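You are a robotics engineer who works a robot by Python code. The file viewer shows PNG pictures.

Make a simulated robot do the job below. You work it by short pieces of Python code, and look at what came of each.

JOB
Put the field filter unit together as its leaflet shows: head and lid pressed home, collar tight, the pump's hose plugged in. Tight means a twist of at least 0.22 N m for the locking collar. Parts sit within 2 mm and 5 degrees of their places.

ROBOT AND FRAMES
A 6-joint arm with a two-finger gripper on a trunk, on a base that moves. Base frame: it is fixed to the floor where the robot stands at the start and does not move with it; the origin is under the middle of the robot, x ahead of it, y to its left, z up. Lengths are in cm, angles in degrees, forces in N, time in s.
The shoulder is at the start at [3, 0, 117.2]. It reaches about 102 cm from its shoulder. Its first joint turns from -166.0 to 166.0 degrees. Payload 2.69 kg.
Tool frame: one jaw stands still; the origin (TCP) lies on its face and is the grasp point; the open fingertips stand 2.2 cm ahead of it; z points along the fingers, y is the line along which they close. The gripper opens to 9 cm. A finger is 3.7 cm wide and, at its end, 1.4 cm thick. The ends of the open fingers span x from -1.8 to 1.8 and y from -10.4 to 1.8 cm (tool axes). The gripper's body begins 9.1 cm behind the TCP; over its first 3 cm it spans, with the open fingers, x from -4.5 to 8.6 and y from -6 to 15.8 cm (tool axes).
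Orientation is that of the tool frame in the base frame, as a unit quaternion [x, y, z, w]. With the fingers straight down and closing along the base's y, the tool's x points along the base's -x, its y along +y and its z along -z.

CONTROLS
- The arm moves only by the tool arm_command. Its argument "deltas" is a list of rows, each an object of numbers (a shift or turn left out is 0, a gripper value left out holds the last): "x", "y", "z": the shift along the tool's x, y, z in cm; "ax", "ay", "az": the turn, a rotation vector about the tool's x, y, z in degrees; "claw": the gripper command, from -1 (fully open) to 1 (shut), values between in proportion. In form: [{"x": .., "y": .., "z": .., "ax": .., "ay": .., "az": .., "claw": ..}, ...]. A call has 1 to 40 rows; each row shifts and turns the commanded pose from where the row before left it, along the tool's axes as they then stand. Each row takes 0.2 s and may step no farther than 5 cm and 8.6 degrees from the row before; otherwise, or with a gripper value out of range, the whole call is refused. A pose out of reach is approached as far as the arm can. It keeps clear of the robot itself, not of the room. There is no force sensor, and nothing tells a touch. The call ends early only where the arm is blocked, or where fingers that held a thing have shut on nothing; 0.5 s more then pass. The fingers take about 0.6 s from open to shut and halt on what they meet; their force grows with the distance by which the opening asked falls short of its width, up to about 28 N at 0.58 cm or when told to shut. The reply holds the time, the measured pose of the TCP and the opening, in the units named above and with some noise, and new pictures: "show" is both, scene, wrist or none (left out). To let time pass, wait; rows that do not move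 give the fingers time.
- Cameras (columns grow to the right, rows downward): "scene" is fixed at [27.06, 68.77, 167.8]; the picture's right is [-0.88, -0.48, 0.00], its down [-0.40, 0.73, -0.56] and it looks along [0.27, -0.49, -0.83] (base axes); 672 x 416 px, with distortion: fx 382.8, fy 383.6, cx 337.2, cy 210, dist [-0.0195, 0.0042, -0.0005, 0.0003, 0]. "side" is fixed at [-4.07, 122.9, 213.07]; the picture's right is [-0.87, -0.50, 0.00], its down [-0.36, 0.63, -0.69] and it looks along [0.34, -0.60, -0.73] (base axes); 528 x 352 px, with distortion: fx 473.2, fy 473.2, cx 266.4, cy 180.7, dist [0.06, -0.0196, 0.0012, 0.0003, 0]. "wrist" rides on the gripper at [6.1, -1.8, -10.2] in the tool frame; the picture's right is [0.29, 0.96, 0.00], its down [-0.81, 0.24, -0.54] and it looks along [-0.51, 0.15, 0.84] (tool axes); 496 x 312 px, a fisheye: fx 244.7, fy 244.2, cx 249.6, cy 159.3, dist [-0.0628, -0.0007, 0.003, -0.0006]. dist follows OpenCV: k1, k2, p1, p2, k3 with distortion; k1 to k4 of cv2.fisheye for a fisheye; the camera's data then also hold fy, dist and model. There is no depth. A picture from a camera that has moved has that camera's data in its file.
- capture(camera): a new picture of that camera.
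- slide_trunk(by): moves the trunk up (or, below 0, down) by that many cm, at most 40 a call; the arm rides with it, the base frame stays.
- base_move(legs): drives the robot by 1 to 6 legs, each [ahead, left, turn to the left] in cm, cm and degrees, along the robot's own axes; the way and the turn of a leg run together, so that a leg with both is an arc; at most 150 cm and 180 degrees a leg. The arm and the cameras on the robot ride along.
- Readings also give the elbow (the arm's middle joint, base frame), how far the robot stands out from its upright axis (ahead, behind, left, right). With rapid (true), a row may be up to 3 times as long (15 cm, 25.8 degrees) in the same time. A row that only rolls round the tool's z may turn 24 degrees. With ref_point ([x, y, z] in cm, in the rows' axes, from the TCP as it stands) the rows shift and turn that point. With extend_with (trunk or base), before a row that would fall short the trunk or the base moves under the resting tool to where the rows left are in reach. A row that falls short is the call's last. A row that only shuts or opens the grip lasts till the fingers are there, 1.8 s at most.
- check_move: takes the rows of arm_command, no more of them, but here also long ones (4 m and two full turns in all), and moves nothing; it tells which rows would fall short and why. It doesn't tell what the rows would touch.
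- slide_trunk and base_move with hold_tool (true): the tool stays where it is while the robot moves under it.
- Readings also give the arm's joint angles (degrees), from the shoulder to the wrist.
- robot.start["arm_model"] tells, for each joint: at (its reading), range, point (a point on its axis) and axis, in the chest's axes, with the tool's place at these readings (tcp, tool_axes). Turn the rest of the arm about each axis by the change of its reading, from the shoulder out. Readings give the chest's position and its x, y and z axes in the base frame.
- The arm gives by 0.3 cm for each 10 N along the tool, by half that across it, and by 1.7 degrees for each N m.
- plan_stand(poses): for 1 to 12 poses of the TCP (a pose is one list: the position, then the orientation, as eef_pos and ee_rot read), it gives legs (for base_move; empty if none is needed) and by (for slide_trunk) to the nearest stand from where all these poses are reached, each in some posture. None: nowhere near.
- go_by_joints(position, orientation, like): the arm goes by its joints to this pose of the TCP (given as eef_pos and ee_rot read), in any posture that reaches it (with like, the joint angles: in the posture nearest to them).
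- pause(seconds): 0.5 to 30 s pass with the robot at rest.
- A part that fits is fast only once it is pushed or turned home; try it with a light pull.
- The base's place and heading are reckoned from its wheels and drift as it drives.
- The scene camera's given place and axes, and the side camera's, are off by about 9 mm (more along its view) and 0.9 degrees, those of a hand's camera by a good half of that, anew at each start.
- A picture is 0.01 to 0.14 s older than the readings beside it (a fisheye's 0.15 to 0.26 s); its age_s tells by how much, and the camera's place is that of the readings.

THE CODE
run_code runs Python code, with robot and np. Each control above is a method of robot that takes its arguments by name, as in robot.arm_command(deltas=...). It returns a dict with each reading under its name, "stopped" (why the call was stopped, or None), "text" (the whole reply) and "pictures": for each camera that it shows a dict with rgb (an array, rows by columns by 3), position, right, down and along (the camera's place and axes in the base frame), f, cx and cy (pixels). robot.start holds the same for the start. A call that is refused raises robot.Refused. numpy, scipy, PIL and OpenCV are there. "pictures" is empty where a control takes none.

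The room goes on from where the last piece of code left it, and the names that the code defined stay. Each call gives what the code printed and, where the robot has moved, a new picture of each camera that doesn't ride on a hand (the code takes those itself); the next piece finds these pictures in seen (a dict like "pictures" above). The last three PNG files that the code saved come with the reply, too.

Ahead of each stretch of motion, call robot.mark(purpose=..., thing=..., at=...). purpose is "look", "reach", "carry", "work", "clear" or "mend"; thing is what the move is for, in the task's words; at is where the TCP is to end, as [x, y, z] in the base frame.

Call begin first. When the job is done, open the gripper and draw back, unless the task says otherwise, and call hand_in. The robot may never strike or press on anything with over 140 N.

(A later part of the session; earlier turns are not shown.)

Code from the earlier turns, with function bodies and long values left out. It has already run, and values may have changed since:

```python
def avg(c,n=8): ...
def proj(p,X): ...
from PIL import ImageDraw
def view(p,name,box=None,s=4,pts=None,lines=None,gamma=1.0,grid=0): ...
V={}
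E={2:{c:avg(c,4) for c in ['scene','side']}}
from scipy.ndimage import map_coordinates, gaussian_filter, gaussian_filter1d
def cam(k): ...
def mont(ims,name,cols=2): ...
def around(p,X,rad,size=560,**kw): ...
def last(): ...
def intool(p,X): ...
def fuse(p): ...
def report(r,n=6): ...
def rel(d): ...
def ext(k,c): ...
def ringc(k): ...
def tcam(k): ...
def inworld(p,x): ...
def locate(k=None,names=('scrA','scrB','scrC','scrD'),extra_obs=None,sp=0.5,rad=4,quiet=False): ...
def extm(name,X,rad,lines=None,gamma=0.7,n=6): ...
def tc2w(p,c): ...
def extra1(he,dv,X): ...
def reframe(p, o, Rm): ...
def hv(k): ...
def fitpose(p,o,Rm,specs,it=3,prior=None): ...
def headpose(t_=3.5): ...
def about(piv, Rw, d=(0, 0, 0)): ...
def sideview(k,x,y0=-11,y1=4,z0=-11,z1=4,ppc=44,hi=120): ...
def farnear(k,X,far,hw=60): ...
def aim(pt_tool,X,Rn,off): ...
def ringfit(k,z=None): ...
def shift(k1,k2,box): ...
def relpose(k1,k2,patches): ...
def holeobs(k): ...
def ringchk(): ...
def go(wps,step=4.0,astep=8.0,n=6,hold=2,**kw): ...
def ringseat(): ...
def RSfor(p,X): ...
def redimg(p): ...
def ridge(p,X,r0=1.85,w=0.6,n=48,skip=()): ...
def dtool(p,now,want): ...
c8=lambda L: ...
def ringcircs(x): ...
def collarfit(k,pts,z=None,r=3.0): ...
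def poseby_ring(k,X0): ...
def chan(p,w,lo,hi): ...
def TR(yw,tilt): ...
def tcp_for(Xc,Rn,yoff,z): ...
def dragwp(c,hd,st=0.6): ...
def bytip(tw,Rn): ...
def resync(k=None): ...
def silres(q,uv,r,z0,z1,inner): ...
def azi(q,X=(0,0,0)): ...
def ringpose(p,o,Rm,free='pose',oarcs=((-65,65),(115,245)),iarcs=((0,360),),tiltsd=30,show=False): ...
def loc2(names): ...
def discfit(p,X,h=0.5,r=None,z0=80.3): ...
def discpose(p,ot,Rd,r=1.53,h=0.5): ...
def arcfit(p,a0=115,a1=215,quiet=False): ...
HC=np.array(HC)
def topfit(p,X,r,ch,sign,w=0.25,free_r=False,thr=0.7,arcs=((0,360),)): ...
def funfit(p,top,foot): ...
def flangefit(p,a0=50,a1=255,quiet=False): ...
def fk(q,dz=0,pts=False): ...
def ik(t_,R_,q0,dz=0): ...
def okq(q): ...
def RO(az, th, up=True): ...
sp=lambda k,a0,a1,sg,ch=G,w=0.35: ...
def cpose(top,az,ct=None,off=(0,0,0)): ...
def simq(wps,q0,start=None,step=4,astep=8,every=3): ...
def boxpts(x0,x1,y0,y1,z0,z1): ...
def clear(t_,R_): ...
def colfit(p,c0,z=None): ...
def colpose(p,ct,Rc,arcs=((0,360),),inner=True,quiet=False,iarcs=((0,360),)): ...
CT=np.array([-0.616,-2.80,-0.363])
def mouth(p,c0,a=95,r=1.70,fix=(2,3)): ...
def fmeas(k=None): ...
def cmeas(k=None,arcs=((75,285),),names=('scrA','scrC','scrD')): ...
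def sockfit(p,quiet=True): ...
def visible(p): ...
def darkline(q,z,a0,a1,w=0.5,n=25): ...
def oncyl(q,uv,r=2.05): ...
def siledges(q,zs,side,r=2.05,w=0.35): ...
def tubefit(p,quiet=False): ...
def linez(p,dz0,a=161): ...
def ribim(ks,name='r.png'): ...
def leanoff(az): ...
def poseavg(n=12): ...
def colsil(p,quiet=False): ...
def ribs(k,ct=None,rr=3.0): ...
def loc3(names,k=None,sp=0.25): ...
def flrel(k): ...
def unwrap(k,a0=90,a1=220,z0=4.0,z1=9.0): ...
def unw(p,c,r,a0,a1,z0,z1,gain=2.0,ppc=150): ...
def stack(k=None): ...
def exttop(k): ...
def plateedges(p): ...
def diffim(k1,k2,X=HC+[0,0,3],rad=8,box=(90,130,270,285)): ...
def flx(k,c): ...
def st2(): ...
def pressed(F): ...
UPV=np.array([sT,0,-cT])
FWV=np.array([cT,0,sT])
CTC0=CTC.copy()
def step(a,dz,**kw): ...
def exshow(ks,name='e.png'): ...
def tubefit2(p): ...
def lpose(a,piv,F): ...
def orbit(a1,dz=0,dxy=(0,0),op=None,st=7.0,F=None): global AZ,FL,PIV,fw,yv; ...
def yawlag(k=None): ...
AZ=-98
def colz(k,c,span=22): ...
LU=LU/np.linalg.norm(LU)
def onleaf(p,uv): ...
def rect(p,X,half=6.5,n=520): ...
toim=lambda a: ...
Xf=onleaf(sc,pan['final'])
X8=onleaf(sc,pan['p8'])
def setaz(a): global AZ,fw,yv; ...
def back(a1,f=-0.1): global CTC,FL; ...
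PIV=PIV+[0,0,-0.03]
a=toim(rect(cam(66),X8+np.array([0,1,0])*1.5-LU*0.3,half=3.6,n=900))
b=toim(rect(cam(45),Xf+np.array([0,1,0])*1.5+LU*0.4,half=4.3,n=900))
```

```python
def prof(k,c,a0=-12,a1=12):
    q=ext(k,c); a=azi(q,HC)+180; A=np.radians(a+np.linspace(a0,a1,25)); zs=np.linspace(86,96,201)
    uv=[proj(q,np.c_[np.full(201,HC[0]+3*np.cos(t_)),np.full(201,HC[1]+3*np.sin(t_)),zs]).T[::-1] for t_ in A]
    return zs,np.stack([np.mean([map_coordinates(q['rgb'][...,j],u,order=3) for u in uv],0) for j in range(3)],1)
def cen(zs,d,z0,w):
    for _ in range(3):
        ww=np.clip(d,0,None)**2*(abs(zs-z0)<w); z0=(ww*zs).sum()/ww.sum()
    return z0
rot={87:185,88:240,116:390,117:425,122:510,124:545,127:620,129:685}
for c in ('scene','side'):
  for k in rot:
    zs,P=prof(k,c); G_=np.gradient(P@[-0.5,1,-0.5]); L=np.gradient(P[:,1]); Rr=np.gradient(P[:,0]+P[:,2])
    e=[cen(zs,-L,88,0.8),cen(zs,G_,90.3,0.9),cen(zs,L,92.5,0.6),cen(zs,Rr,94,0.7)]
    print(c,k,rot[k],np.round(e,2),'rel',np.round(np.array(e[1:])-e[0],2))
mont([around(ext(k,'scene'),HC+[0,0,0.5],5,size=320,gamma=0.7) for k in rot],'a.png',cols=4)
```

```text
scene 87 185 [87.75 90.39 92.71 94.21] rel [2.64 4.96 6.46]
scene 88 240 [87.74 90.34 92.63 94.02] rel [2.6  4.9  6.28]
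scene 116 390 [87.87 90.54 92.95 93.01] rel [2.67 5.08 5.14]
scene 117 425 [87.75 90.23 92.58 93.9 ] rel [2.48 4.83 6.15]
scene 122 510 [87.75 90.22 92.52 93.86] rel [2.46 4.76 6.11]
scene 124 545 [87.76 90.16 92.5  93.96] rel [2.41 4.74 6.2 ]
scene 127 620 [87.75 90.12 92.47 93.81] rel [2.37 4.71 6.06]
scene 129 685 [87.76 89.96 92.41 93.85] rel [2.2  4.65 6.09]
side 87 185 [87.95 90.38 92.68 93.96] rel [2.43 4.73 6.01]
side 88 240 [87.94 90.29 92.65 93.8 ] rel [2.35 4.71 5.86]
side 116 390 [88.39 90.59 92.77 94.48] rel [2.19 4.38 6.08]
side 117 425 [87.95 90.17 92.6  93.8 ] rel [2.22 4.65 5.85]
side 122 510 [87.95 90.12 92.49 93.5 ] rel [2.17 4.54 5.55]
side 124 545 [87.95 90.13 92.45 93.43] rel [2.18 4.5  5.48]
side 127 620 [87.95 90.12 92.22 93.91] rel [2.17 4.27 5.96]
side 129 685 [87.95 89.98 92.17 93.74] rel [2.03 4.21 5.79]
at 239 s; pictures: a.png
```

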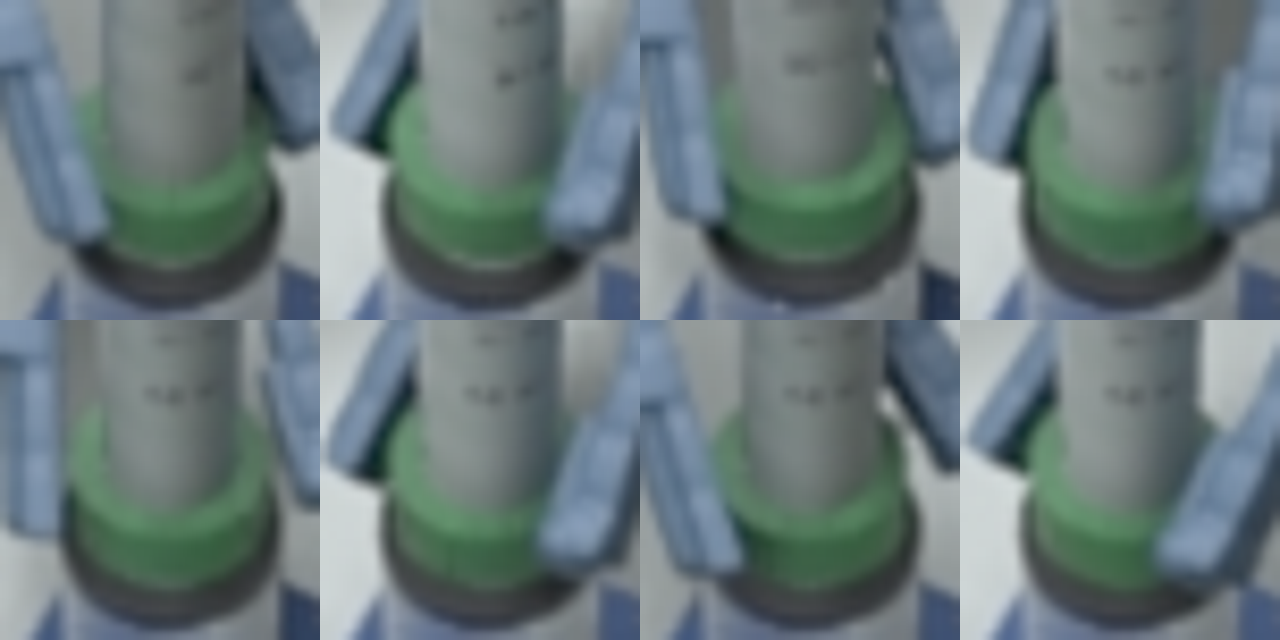

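```python
for k in [84,85,86,87,88,111,112,113,114,115,116,117,118,121,122,123,124,125,126,127,128,129,130,131]:
    v=V[k]; p=cam(k); Rc=v['Rc']; az=np.degrees(np.arctan2(-Rc[1,2],-Rc[0,2])); ct=intool(p,colsil(p,True)); d=ct-CT
    print(k,'az %.0f'%az,v['op'],'in grip',np.round([d@FWV,d[1],d@UPV],2),'cmd pivot+leanoff',(v['tc']+Rc@ct+leanoff(az)).round(2),'leanoff',leanoff(az).round(2),'lean',v['r']['chest axes'][2][:2])
print(PIV,(CTC0-CT)@FWV,(CTC0-CT)@UPV,(CTC0-CT)[1])
```

```text
84 az 142 5.87 in grip [ 0.1   0.   -0.11] cmd pivot+leanoff [53.22 17.17 92.19] leanoff [-0.03  0.03  0.  ] lean [0.0028, 0.0003]
85 az 107 5.92 in grip [ 0.12 -0.02  0.03] cmd pivot+leanoff [53.35 17.25 92.15] leanoff [-0.02  0.07  0.  ] lean [0.0026, 0.0006]
86 az 32 5.92 in grip [ 0.2  -0.01  0.15] cmd pivot+leanoff [53.52 17.14 92.21] leanoff [0.03 0.04 0.  ] lean [0.0036, 0.0008]
87 az -43 5.92 in grip [ 0.21 -0.01  0.21] cmd pivot+leanoff [53.52 17.   92.24] leanoff [ 0.03 -0.09  0.  ] lean [0.0041, -0.0006]
88 az -98 5.92 in grip [ 0.2  -0.03  0.27] cmd pivot+leanoff [53.4  16.94 92.26] leanoff [ 0.01 -0.14  0.  ] lean [0.0031, -0.0013]
111 az -168 6.84 in grip [-0.02 -0.35  0.19] cmd pivot+leanoff [53.09 16.96 92.33] leanoff [-0.03 -0.07  0.  ] lean [0.0027, -0.0007]
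112 az 72 6.84 in grip [ 0.22 -0.23  0.05] cmd pivot+leanoff [53.31 17.21 92.18] leanoff [0.   0.08 0.  ] lean [0.0035, 0.0007]
113 az 72 5.93 in grip [0.03 0.02 0.05] cmd pivot+leanoff [53.33 17.4  92.19] leanoff [0.   0.08 0.  ] lean [0.0034, 0.0006]
114 az 37 5.93 in grip [0.06 0.   0.05] cmd pivot+leanoff [53.52 17.35 92.12] leanoff [0.02 0.05 0.  ] lean [0.004, 0.0001]
115 az -8 5.87 in grip [ 0.09  0.05 -0.23] cmd pivot+leanoff [53.66 17.14 91.81] leanoff [ 0.04 -0.03  0.  ] lean [0.0036, 0.0002]
116 az -53 5.87 in grip [0.15 0.01 0.04] cmd pivot+leanoff [53.58 16.97 92.02] leanoff [ 0.03 -0.1   0.  ] lean [0.0034, -0.0007]
117 az -88 5.84 in grip [0.24 0.01 0.02] cmd pivot+leanoff [53.6  17.07 91.49] leanoff [ 0.01 -0.13  0.  ] lean [0.0013, -0.001]
118 az -123 5.84 in grip [0.23 0.02 0.13] cmd pivot+leanoff [53.59 17.02 91.58] leanoff [-0.01 -0.13  0.  ] lean [0.0008, -0.0014]
121 az -173 5.84 in grip [0.24 0.03 0.13] cmd pivot+leanoff [53.55 16.97 91.55] leanoff [-0.03 -0.06  0.  ] lean [0.0006, -0.0003]
122 az -63 6.83 in grip [ 0.22 -0.22  0.17] cmd pivot+leanoff [53.6  17.04 92.08] leanoff [ 0.03 -0.12  0.  ] lean [0.0039, -0.0009]
123 az -63 5.89 in grip [-0.06  0.    0.21] cmd pivot+leanoff [53.71 16.78 92.12] leanoff [ 0.03 -0.12  0.  ] lean [0.0035, -0.0011]
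124 az -98 5.92 in grip [-0.06  0.01  0.17] cmd pivot+leanoff [53.57 16.76 91.57] leanoff [ 0.01 -0.14  0.  ] lean [0.0019, -0.001]
125 az -138 5.92 in grip [-0.07  0.03  0.2 ] cmd pivot+leanoff [53.56 16.93 91.55] leanoff [-0.02 -0.11  0.  ] lean [0.0016, -0.0019]
126 az -173 5.92 in grip [-0.04  0.03  0.18] cmd pivot+leanoff [53.43 16.94 91.5 ] leanoff [-0.03 -0.06  0.  ] lean [0.0014, -0.001]
127 az -43 6.8 in grip [-0.16 -0.33  0.19] cmd pivot+leanoff [53.73 16.83 92.01] leanoff [ 0.03 -0.09  0.  ] lean [0.004, -0.0008]
128 az -43 5.92 in grip [-0.07  0.    0.22] cmd pivot+leanoff [53.72 16.89 92.04] leanoff [ 0.03 -0.09  0.  ] lean [0.0041, -0.0012]
129 az -108 5.92 in grip [-0.07  0.01  0.23] cmd pivot+leanoff [53.6  16.94 91.47] leanoff [ 0.   -0.13  0.  ] lean [0.0019, -0.002]
130 az -148 5.92 in grip [-0.06  0.02  0.28] cmd pivot+leanoff [53.45 16.89 91.5 ] leanoff [-0.02 -0.1   0.  ] lean [0.0014, -0.0014]
131 az -173 5.92 in grip [-0.05  0.02  0.27] cmd pivot+leanoff [53.37 16.94 91.45] leanoff [-0.03 -0.06  0.  ] lean [0.0016, -0.0009]
[53.419 17.061 91.565] 0.3216011703836272 -0.16339171050450815 -0.029999999999999805
at 239 s; pictures: none, as the robot has not moved
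```

```python
PIV=PIV+[0,0,0.05]
back(72,f=-0.05); exshow([127,max(V)])
```

```text
V132 time 247.3 stopped=None op=6.8 cmd=[50.279 17.611 92.097] model=[50.376 17.776 92.155] cam-model=[ 0.146 -0.148 -0.028] read-model=[ 0.054 -0.066 -0.175] rot err=[ 0.045 -0.313  0.537] J=[-15.5, 54.7, 0.0, 99.8, -47.5, 72.5, -21.8] trunk=[-24.0, 30.0]
   lean [0.0035, 0.0007, 1.0]
collar in grip: fw 0.049 y -0.206 up 0.196 world-HC [0.042 0.294 1.429] top z 92.044 0.35
132 flange-collar fw,y,z -0.062 -0.011 -3.238 0.24 | tube-collar 0.243 -0.209
132 funnel mouth px [[342.04, 152.48], [274.62, 149.93]]
[89.49 92.3  94.8   0.48] [91.25 92.67 92.53  0.18]
at 247 s; pictures: scene, side, w.png, e.png
```

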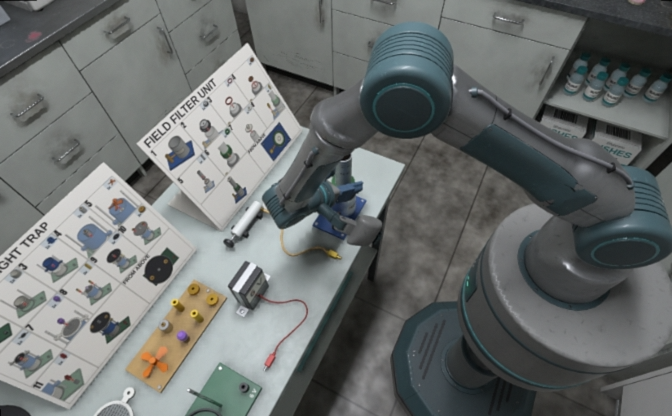

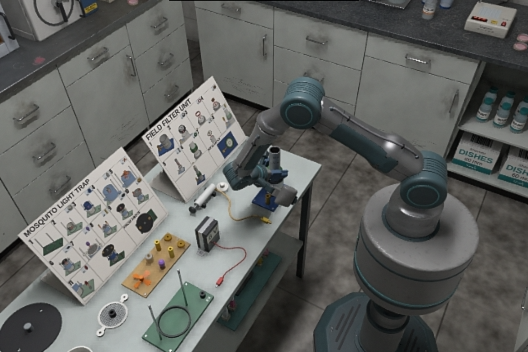

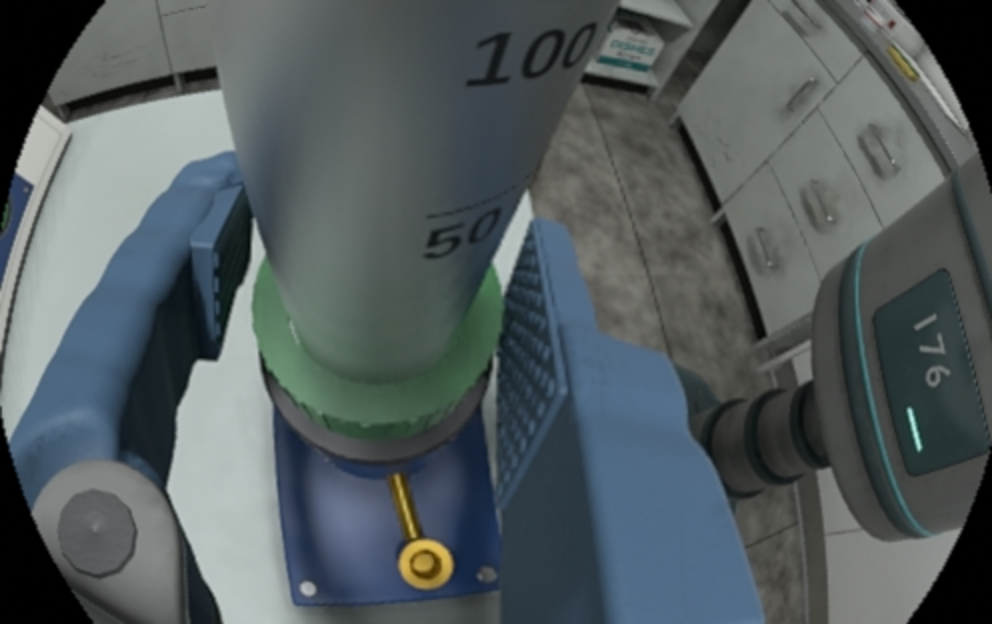

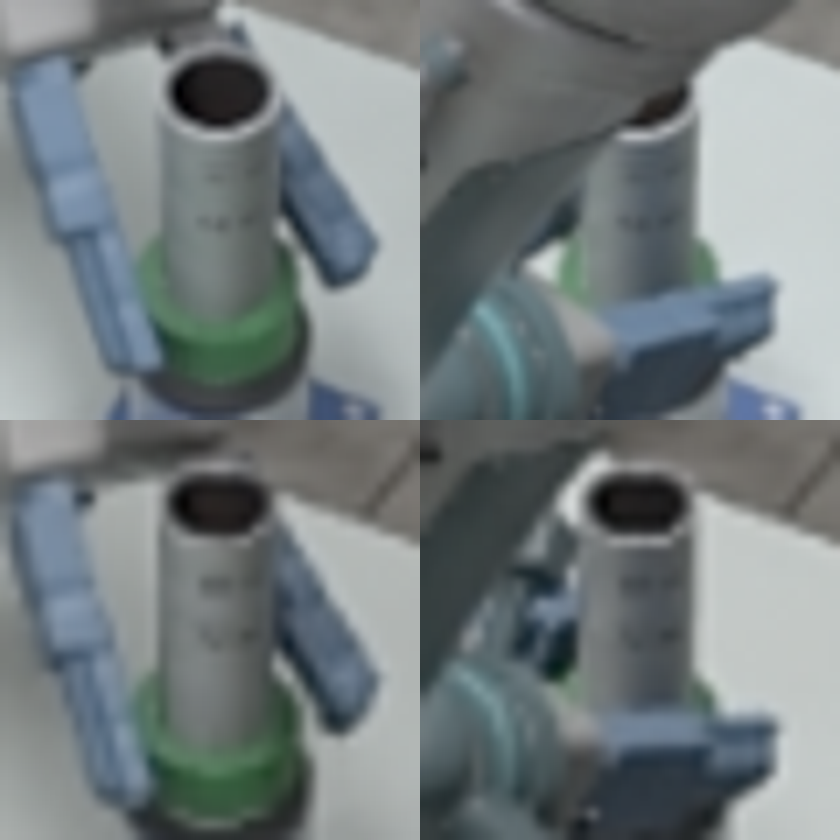

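```python
CTC=CTC0+np.array([0,-0.13,0])-0.1*FWV; t1,R1=lpose(AZ,PIV,0)
robot.mark(purpose='work',thing='locking collar',at=[float(x) for x in lpose(17,PIV,20)[0]])
go([(t1,R1,None),(t1,R1,5.35)],hold=0); k0=max(V); o=colsil(last()); d=intool(last(),o)-CT; f=d@FWV
CTC=CTC0+np.array([0,-0.08,0])+(f-0.08)*FWV
wps=[(*lpose(AZ-2,PIV,20),None)]+[(*lpose(70-53*i/7,PIV+[0,0,-0.04*i/7],20),None) for i in range(1,8)]
go(wps); setaz(17); FL=20; PIV=PIV+[0,0,-0.04]
stack(); k=max(V); view(last(),'w.png',s=2.0,gamma=0.9); ribim([k0,k]); yawlag(k0); yawlag()
E[k]={c:avg(c,6) for c in ['scene','side']}; exttop(k); exshow([132,k])
```

```text
V133 time 247.9 stopped=None op=5.97 cmd=[50.473 17.497 92.097] model=[50.596 17.661 92.14 ] cam-model=[ 0.13  -0.099  0.047] read-model=[-0.086 -0.231 -0.09 ] rot err=[-0.015 -0.41   0.624] J=[-15.4, 54.7, 0.0, 99.6, -47.6, 72.6, -21.9] trunk=[-24.0, 30.0]
   lean [0.0038, 0.0007, 1.0]
collar in grip: fw -0.065 y -0.007 up 0.261 world-HC [0.104 0.361 1.498] top z 92.113 0.54
V134 time 250.0 stopped=None op=5.92 cmd=[52.118 19.659 91.537] model=[52.095 19.814 91.66 ] cam-model=[ 0.167 -0.101  0.521] read-model=[ 0.135 -0.144  0.26 ] rot err=[-0.766 -0.334  0.546] J=[-3.3, 67.5, 0.0, 67.8, -12.2, 100.4, -9.9] trunk=[-24.0, 30.0]
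   lean [0.0022, 0.0006, 1.0]
collar in grip: fw -0.043 y 0.027 up 0.210 world-HC [0.208 0.24  1.056] top z 91.671 0.43
134 flange-collar fw,y,z -0.068 -0.026 -3.188 0.13 | tube-collar -0.892 -0.284
V133 rib phase 0.0 amp 2.0; collar in grip: fw -0.065 y -0.007 up 0.261 world-HC [0.104 0.361 1.498] top z 92.113 0.54
V134 rib phase 9.8 amp 3.1; collar in grip: fw -0.043 y 0.027 up 0.210 world-HC [0.208 0.24  1.056] top z 91.671 0.43
133 yaw lag cam 0.62 read 0.68 joints 0.52
134 yaw lag cam 0.55 read 0.41 joints 0.52
134 funnel mouth px [[342.89, 154.99], [274.49, 149.84]]
at 250 s; pictures: scene, side, w.png, r.png, e.png
```

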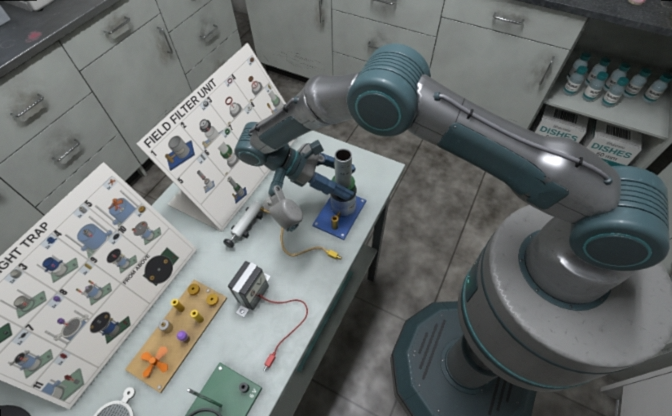

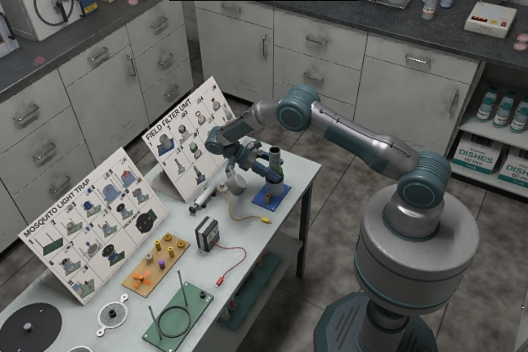

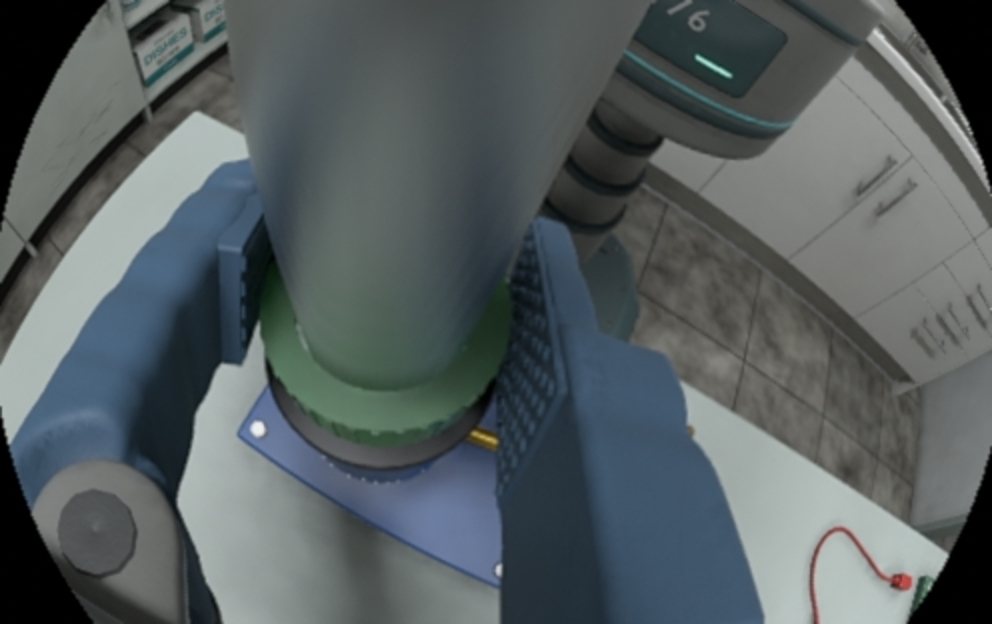

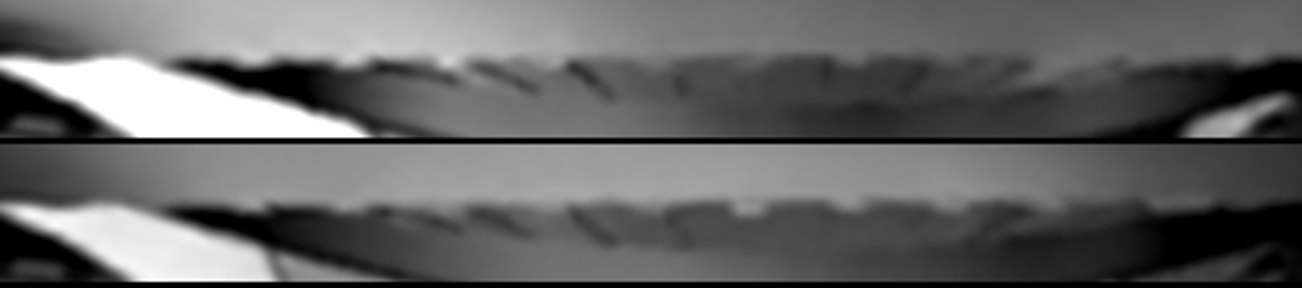

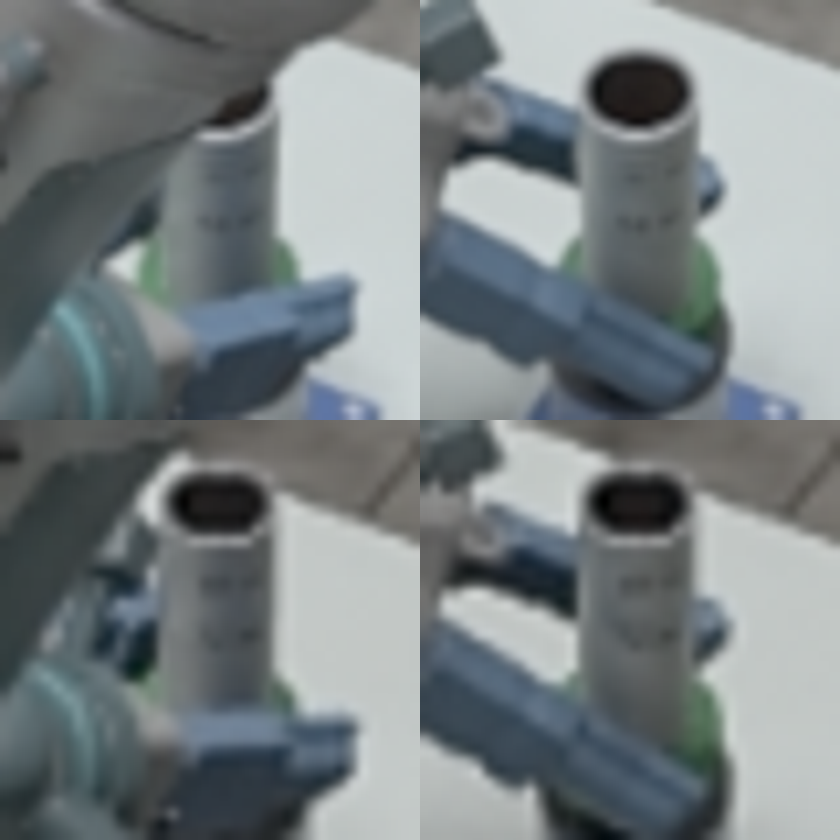

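```python
CTC=CTC0+np.array([0,-0.06,0])-0.12*FWV
robot.mark(purpose='work',thing='locking collar',at=[float(x) for x in lpose(-48,PIV,20)[0]])
step(-48,-0.04,st=7.5); yawlag(); exshow([max(V)-1,max(V)])
def edgz(k):
    for c in ('scene','side'):
        zs,P=prof(k,c); G_=np.gradient(P@[-0.5,1,-0.5]); L=np.gradient(P[:,1])
        print(c,k,np.round([cen(zs,-L,88,0.8),cen(zs,G_,90.3,0.9),cen(zs,L,92.4,0.6)],2))
edgz(max(V))
```

```text
V135 time 252.4 stopped=None op=5.92 cmd=[55.294 19.491 91.497] model=[55.325 19.564 91.588] cam-model=[-0.015 -0.104  0.411] read-model=[ 0.005 -0.174  0.482] rot err=[-0.578  0.116  0.331] J=[14.7, 66.8, 0.0, 69.3, 27.3, 95.0, 22.3] trunk=[-24.0, 30.0]
   lean [0.0028, -0.0003, 1.0]
collar in grip: fw -0.041 y 0.036 up 0.229 world-HC [0.33  0.064 0.966] top z 91.581 0.46
135 flange-collar fw,y,z -0.074 -0.021 -3.162 0.15 | tube-collar -0.128 5.166
V134 rib phase 9.8 amp 3.1; collar in grip: fw -0.043 y 0.027 up 0.210 world-HC [0.208 0.24  1.056] top z 91.671 0.43
V135 rib phase 9.9 amp 2.4; collar in grip: fw -0.041 y 0.036 up 0.229 world-HC [0.33  0.064 0.966] top z 91.581 0.46
135 funnel mouth px [[342.95, 154.46], [274.51, 148.27]]
135 yaw lag cam 0.33 read 0.28 joints 0.18
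scene 135 [87.75 89.94 92.36]
side 135 [87.95 89.87 92.17]
at 252 s; pictures: scene, side, w.png, r.png, e.png
```

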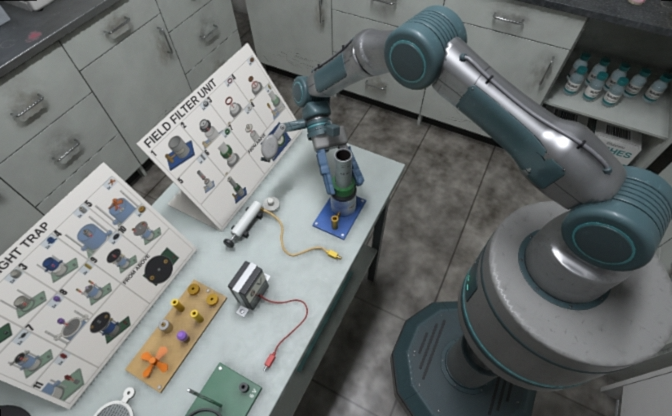

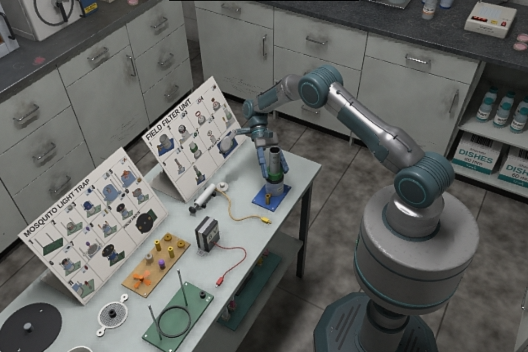

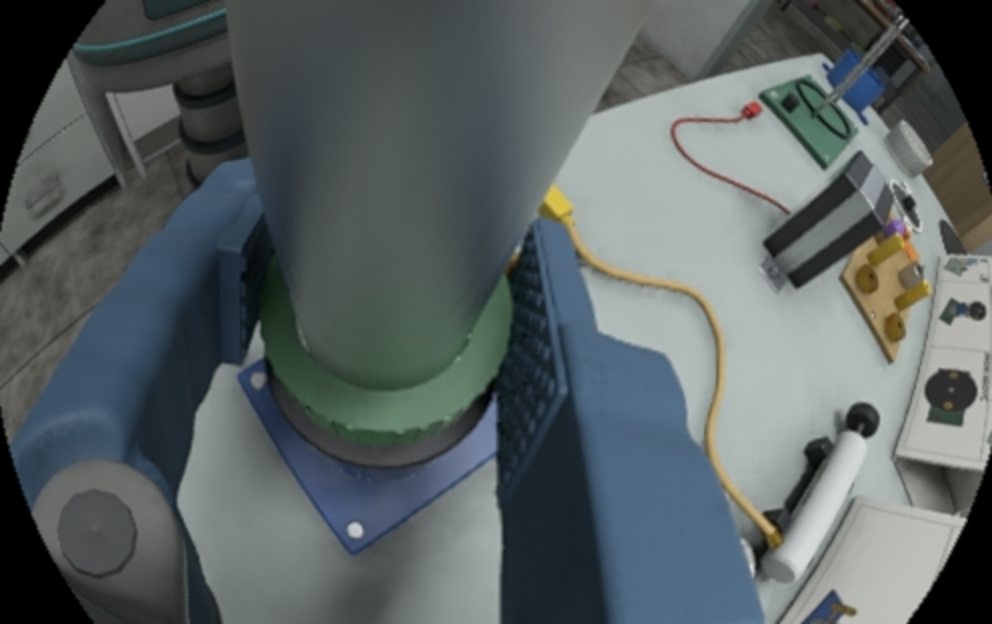

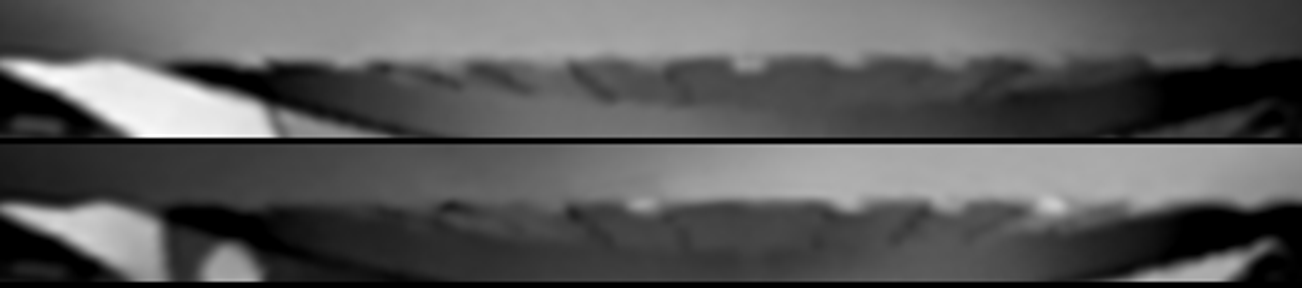

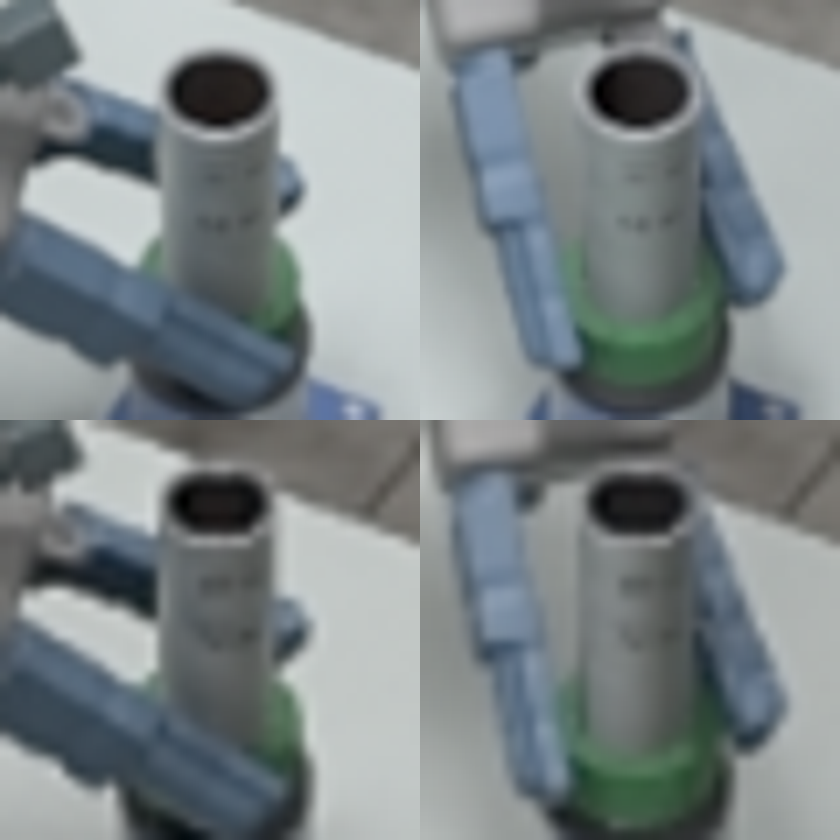

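```python
robot.mark(purpose='work',thing='locking collar',at=[float(x) for x in lpose(-103,PIV,20)[0]])
step(-103,-0.08,st=7.5); yawlag(); exshow([max(V)-1,max(V)]); edgz(max(V))
```

```text
V136 time 254.5 stopped=None op=5.92 cmd=[56.472 17.071 91.417] model=[56.376 17.079 91.583] cam-model=[-0.043 -0.026  0.535] read-model=[0.044 0.041 0.247] rot err=[0.245 0.359 0.718] J=[26.3, 54.8, 0.0, 100.3, 63.3, 65.9, 26.3] trunk=[-24.0, 30.0]
   lean [0.0014, -0.001, 1.0]
collar in grip: fw -0.043 y 0.019 up 0.208 world-HC [ 0.097 -0.115  0.955] top z 91.57 0.57
136 flange-collar fw,y,z -0.051 -0.013 -3.189 0.16 | tube-collar -0.019 0.019
V135 rib phase 9.9 amp 2.4; collar in grip: fw -0.041 y 0.036 up 0.229 world-HC [0.33  0.064 0.966] top z 91.581 0.46
V136 rib phase 0.2 amp 1.9; collar in grip: fw -0.043 y 0.019 up 0.208 world-HC [ 0.097 -0.115  0.955] top z 91.57 0.57
136 funnel mouth px [[343.03, 154.59], [275.29, 149.5]]
136 yaw lag cam 0.72 read 0.64 joints 0.68
scene 136 [87.76 89.9  92.34]
side 136 [87.95 89.73 92.16]
at 255 s; pictures: scene, side, w.png, r.png, e.png
```

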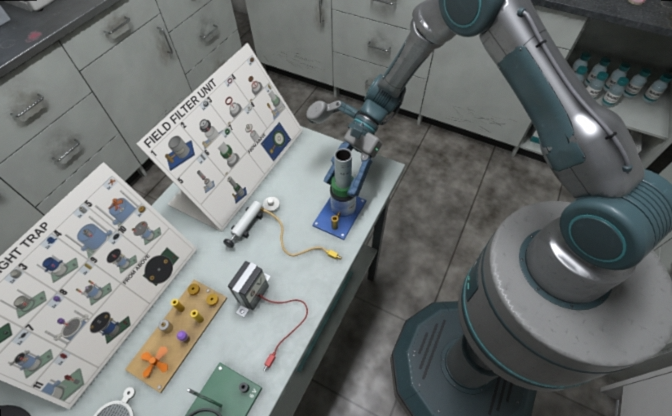

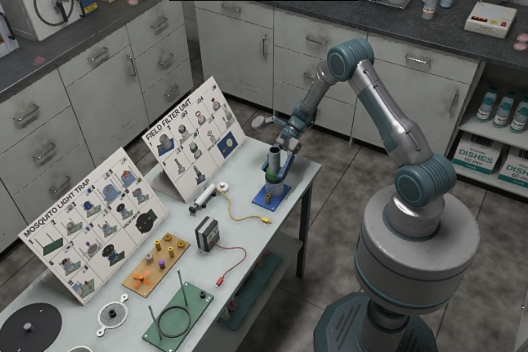

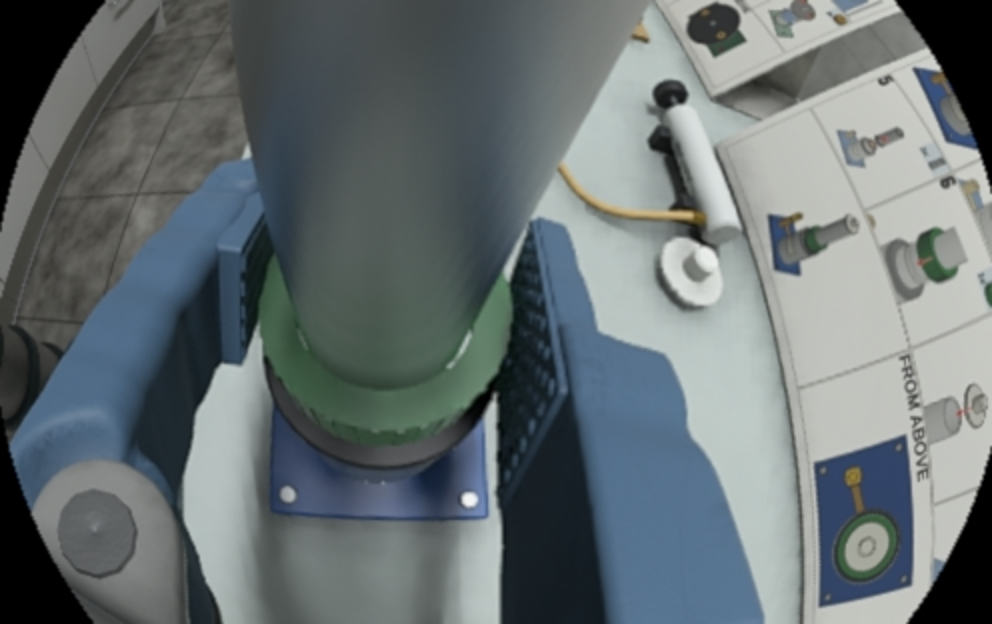

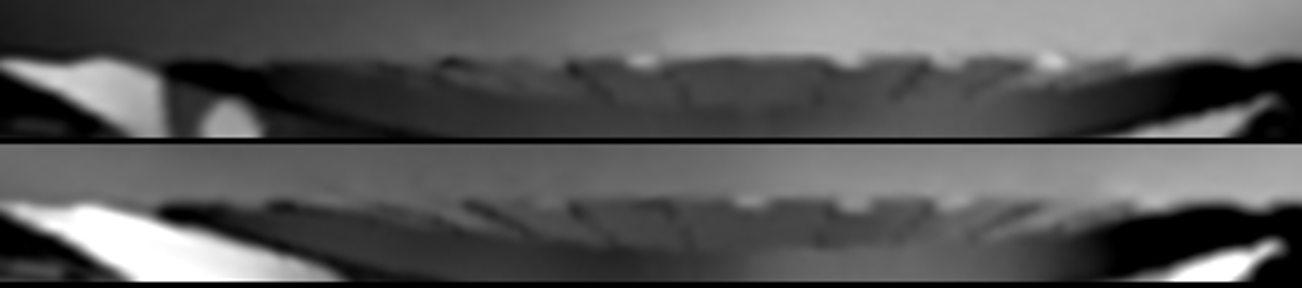

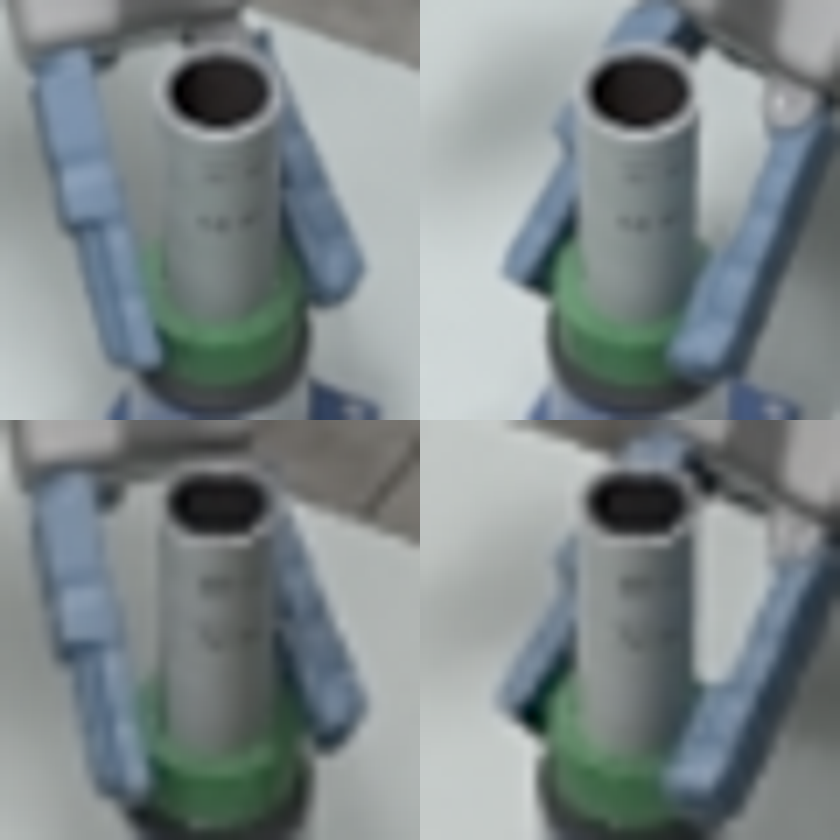

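```python
robot.mark(purpose='work',thing='locking collar',at=[float(x) for x in lpose(-148,PIV,20)[0]])
step(-148,-0.03,st=7.5); yawlag(); exshow([max(V)-1,max(V)])
```

```text
V137 time 256.2 stopped=None op=5.92 cmd=[55.55  14.993 91.387] model=[55.435 15.056 91.564] cam-model=[-0.038 -0.106  0.468] read-model=[ 0.065 -0.116  0.366] rot err=[ 0.554 -0.151  0.702] J=[26.4, 47.3, 0.0, 127.7, 118.2, 55.0, 4.9] trunk=[-24.0, 30.0]
   lean [0.0012, -0.0004, 1.0]
collar in grip: fw -0.028 y 0.020 up 0.274 world-HC [-0.043 -0.101  0.986] top z 91.601 0.54
137 flange-collar fw,y,z -0.057 -0.016 -3.155 0.16 | tube-collar -0.041 0.014
V136 rib phase 0.2 amp 1.9; collar in grip: fw -0.043 y 0.019 up 0.208 world-HC [ 0.097 -0.115  0.955] top z 91.57 0.57
V137 rib phase 0.5 amp 3.9; collar in grip: fw -0.028 y 0.020 up 0.274 world-HC [-0.043 -0.101  0.986] top z 91.601 0.54
137 funnel mouth px [[342.91, 154.86], [274.75, 149.45]]
137 yaw lag cam 0.70 read 0.73 joints 0.70
at 256 s; pictures: scene, side, w.png, r.png, e.png
```

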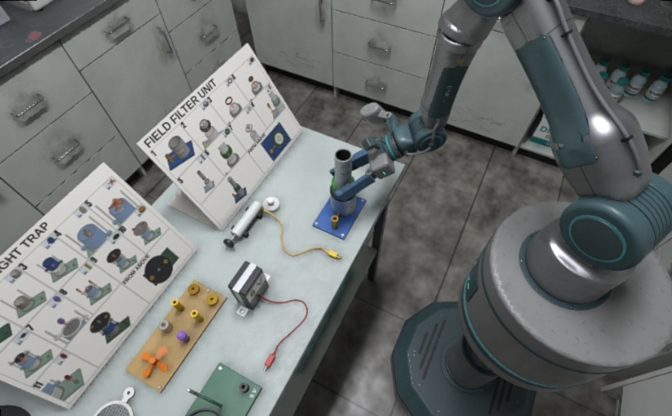

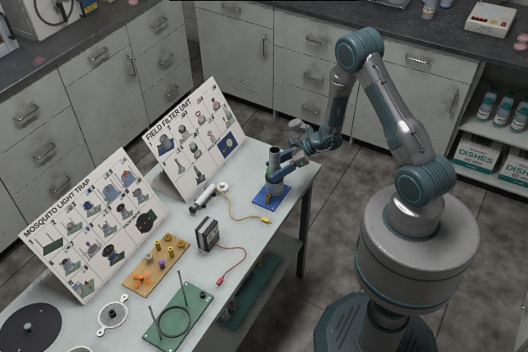

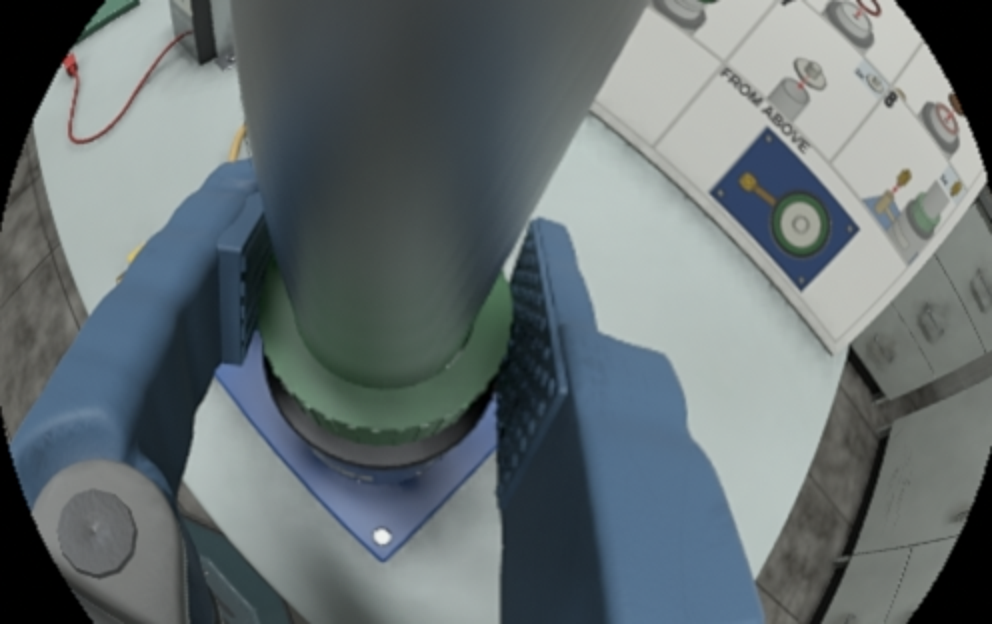

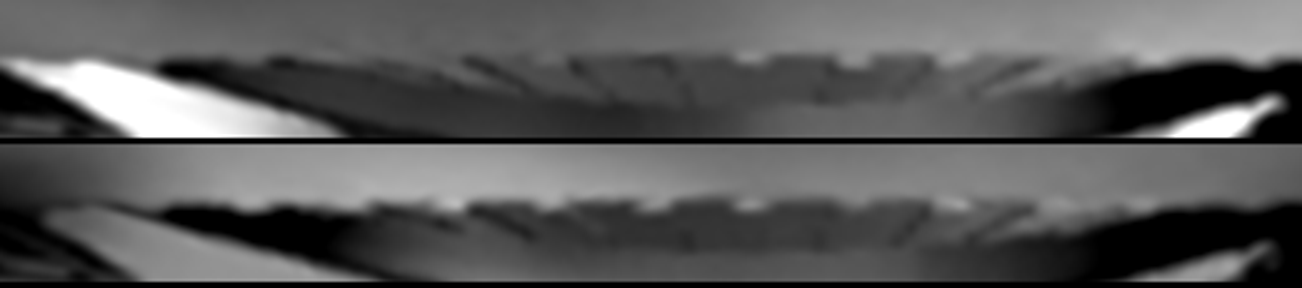

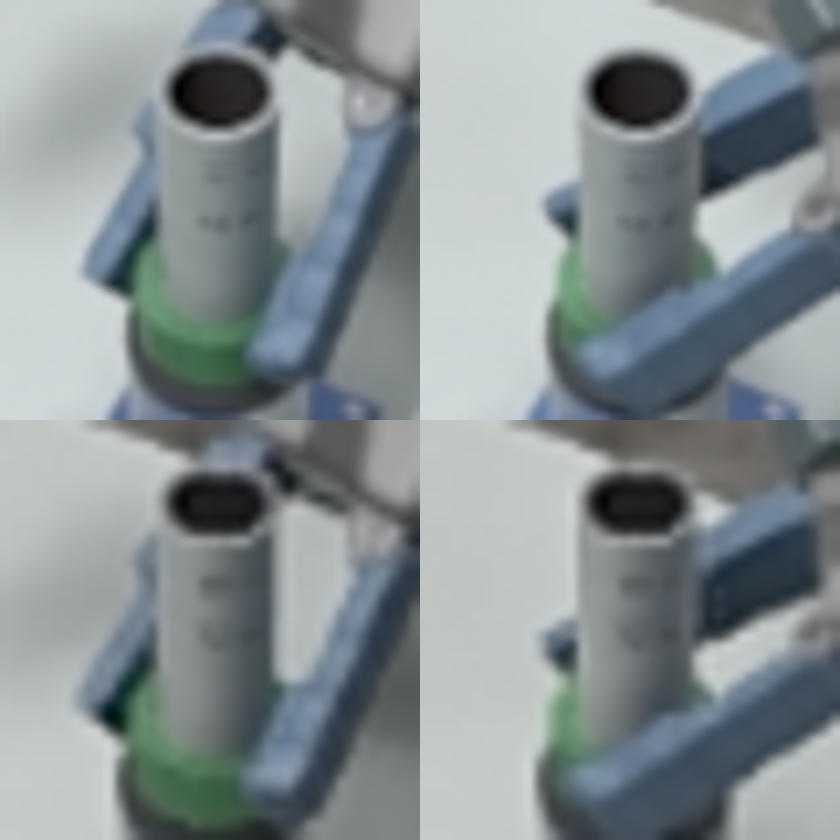

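```python
robot.mark(purpose='work',thing='locking collar',at=[float(x) for x in lpose(-174,PIV,20)[0]])
step(-174,-0.02,st=7.5); yawlag(); exshow([max(V)-1,max(V)])
```

```text
V138 time 257.5 stopped=None op=5.92 cmd=[54.409 14.297 91.367] model=[54.285 14.351 91.547] cam-model=[-0.021  0.132  0.433] read-model=[ 0.075 -0.061  0.343] rot err=[ 0.457 -0.459  0.752] J=[17.3, 46.2, 0.0, 138.6, 157.3, 61.9, -2.4] trunk=[-24.0, 30.0]
   lean [0.0011, -0.0005, 1.0]
collar in grip: fw -0.020 y 0.039 up 0.261 world-HC [-0.106 -0.073  0.948] top z 91.563 0.53
138 flange-collar fw,y,z -0.053 -0.029 -3.062 0.16 | tube-collar -3.43 2.492
V137 rib phase 0.5 amp 3.9; collar in grip: fw -0.028 y 0.020 up 0.274 world-HC [-0.043 -0.101  0.986] top z 91.601 0.54
V138 rib phase 0.2 amp 5.2; collar in grip: fw -0.020 y 0.039 up 0.261 world-HC [-0.106 -0.073  0.948] top z 91.563 0.53
138 funnel mouth px [[342.91, 154.86], [274.8, 149.55]]
138 yaw lag cam 0.75 read 0.56 joints 0.65
at 258 s; pictures: scene, side, w.png, r.png, e.png
```

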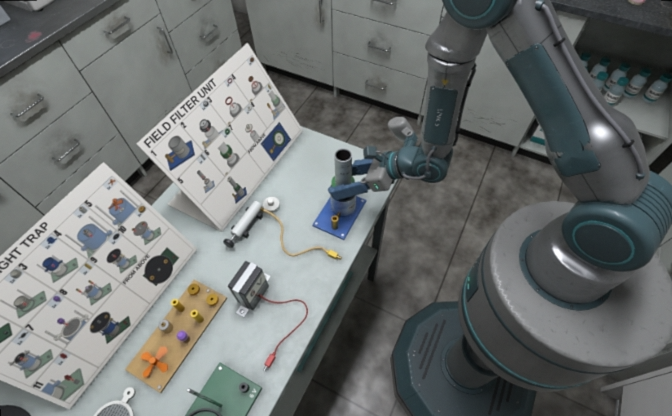

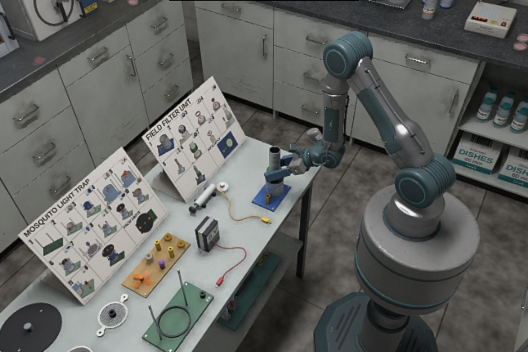

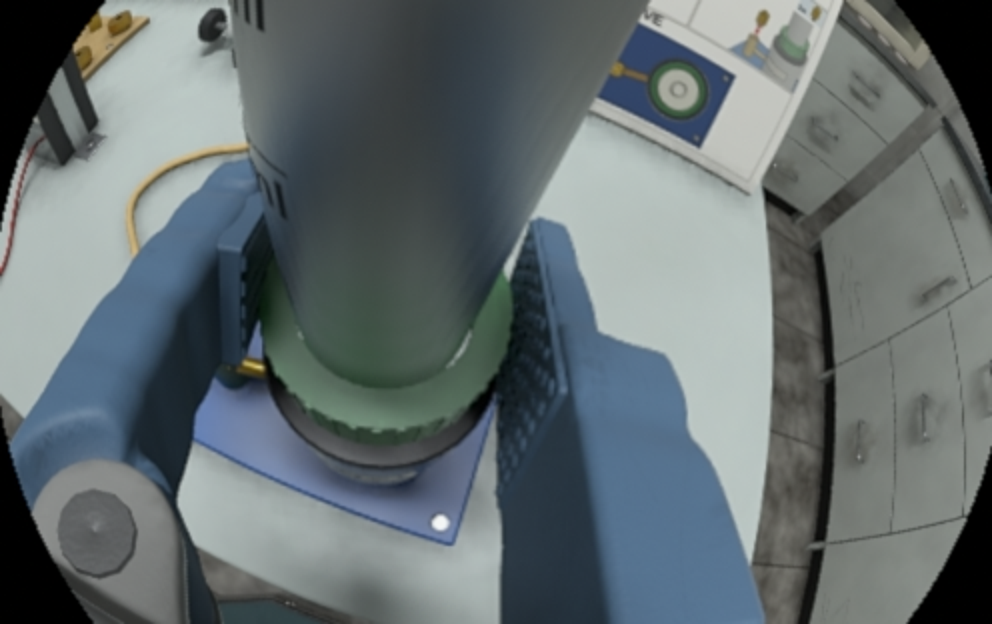

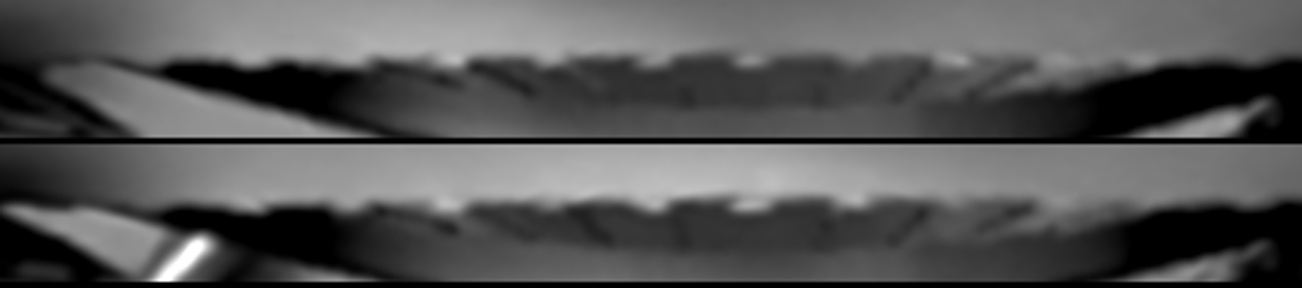

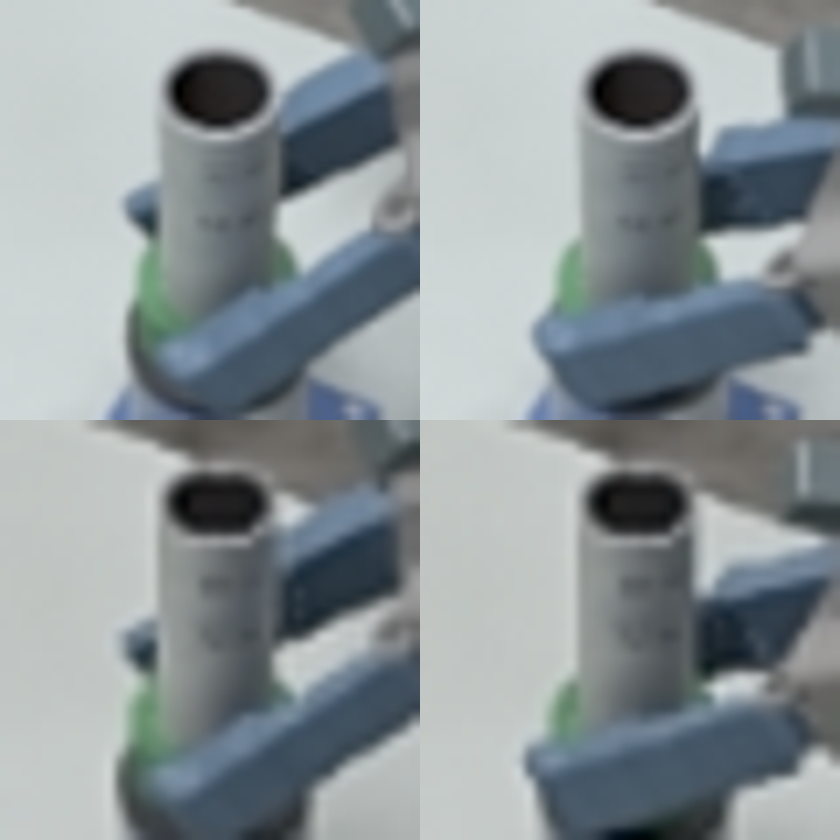

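```python
PIV=PIV+[0,0,0.05]
back(-43,f=-0.05); exshow([127,max(V)]); edgz(max(V))
```

```text
V139 time 262.7 stopped=None op=6.8 cmd=[55.283 19.726 91.937] model=[55.425 19.77  91.961] cam-model=[-0.133  0.196  0.037] read-model=[-0.105  0.1   -0.121] rot err=[ 0.095 -0.2    0.784] J=[13.0, 67.9, 0.0, 66.9, 24.5, 97.4, 20.2] trunk=[-24.0, 30.0]
   lean [0.004, -0.0006, 1.0]
collar in grip: fw 0.108 y -0.209 up 0.339 world-HC [0.363 0.109 1.363] top z 91.978 0.43
139 flange-collar fw,y,z -0.074 -0.031 -3.156 0.13 | tube-collar -3.2 -0.558
139 funnel mouth px [[342.59, 154.08], [274.16, 148.42]]
[90.07 92.26 93.75 37.27] [89.8  92.12 93.41 29.36]
scene 139 [87.75 89.86 92.29]
side 139 [87.95 89.69 92.16]
at 263 s; pictures: scene, side, w.png, e.png
```

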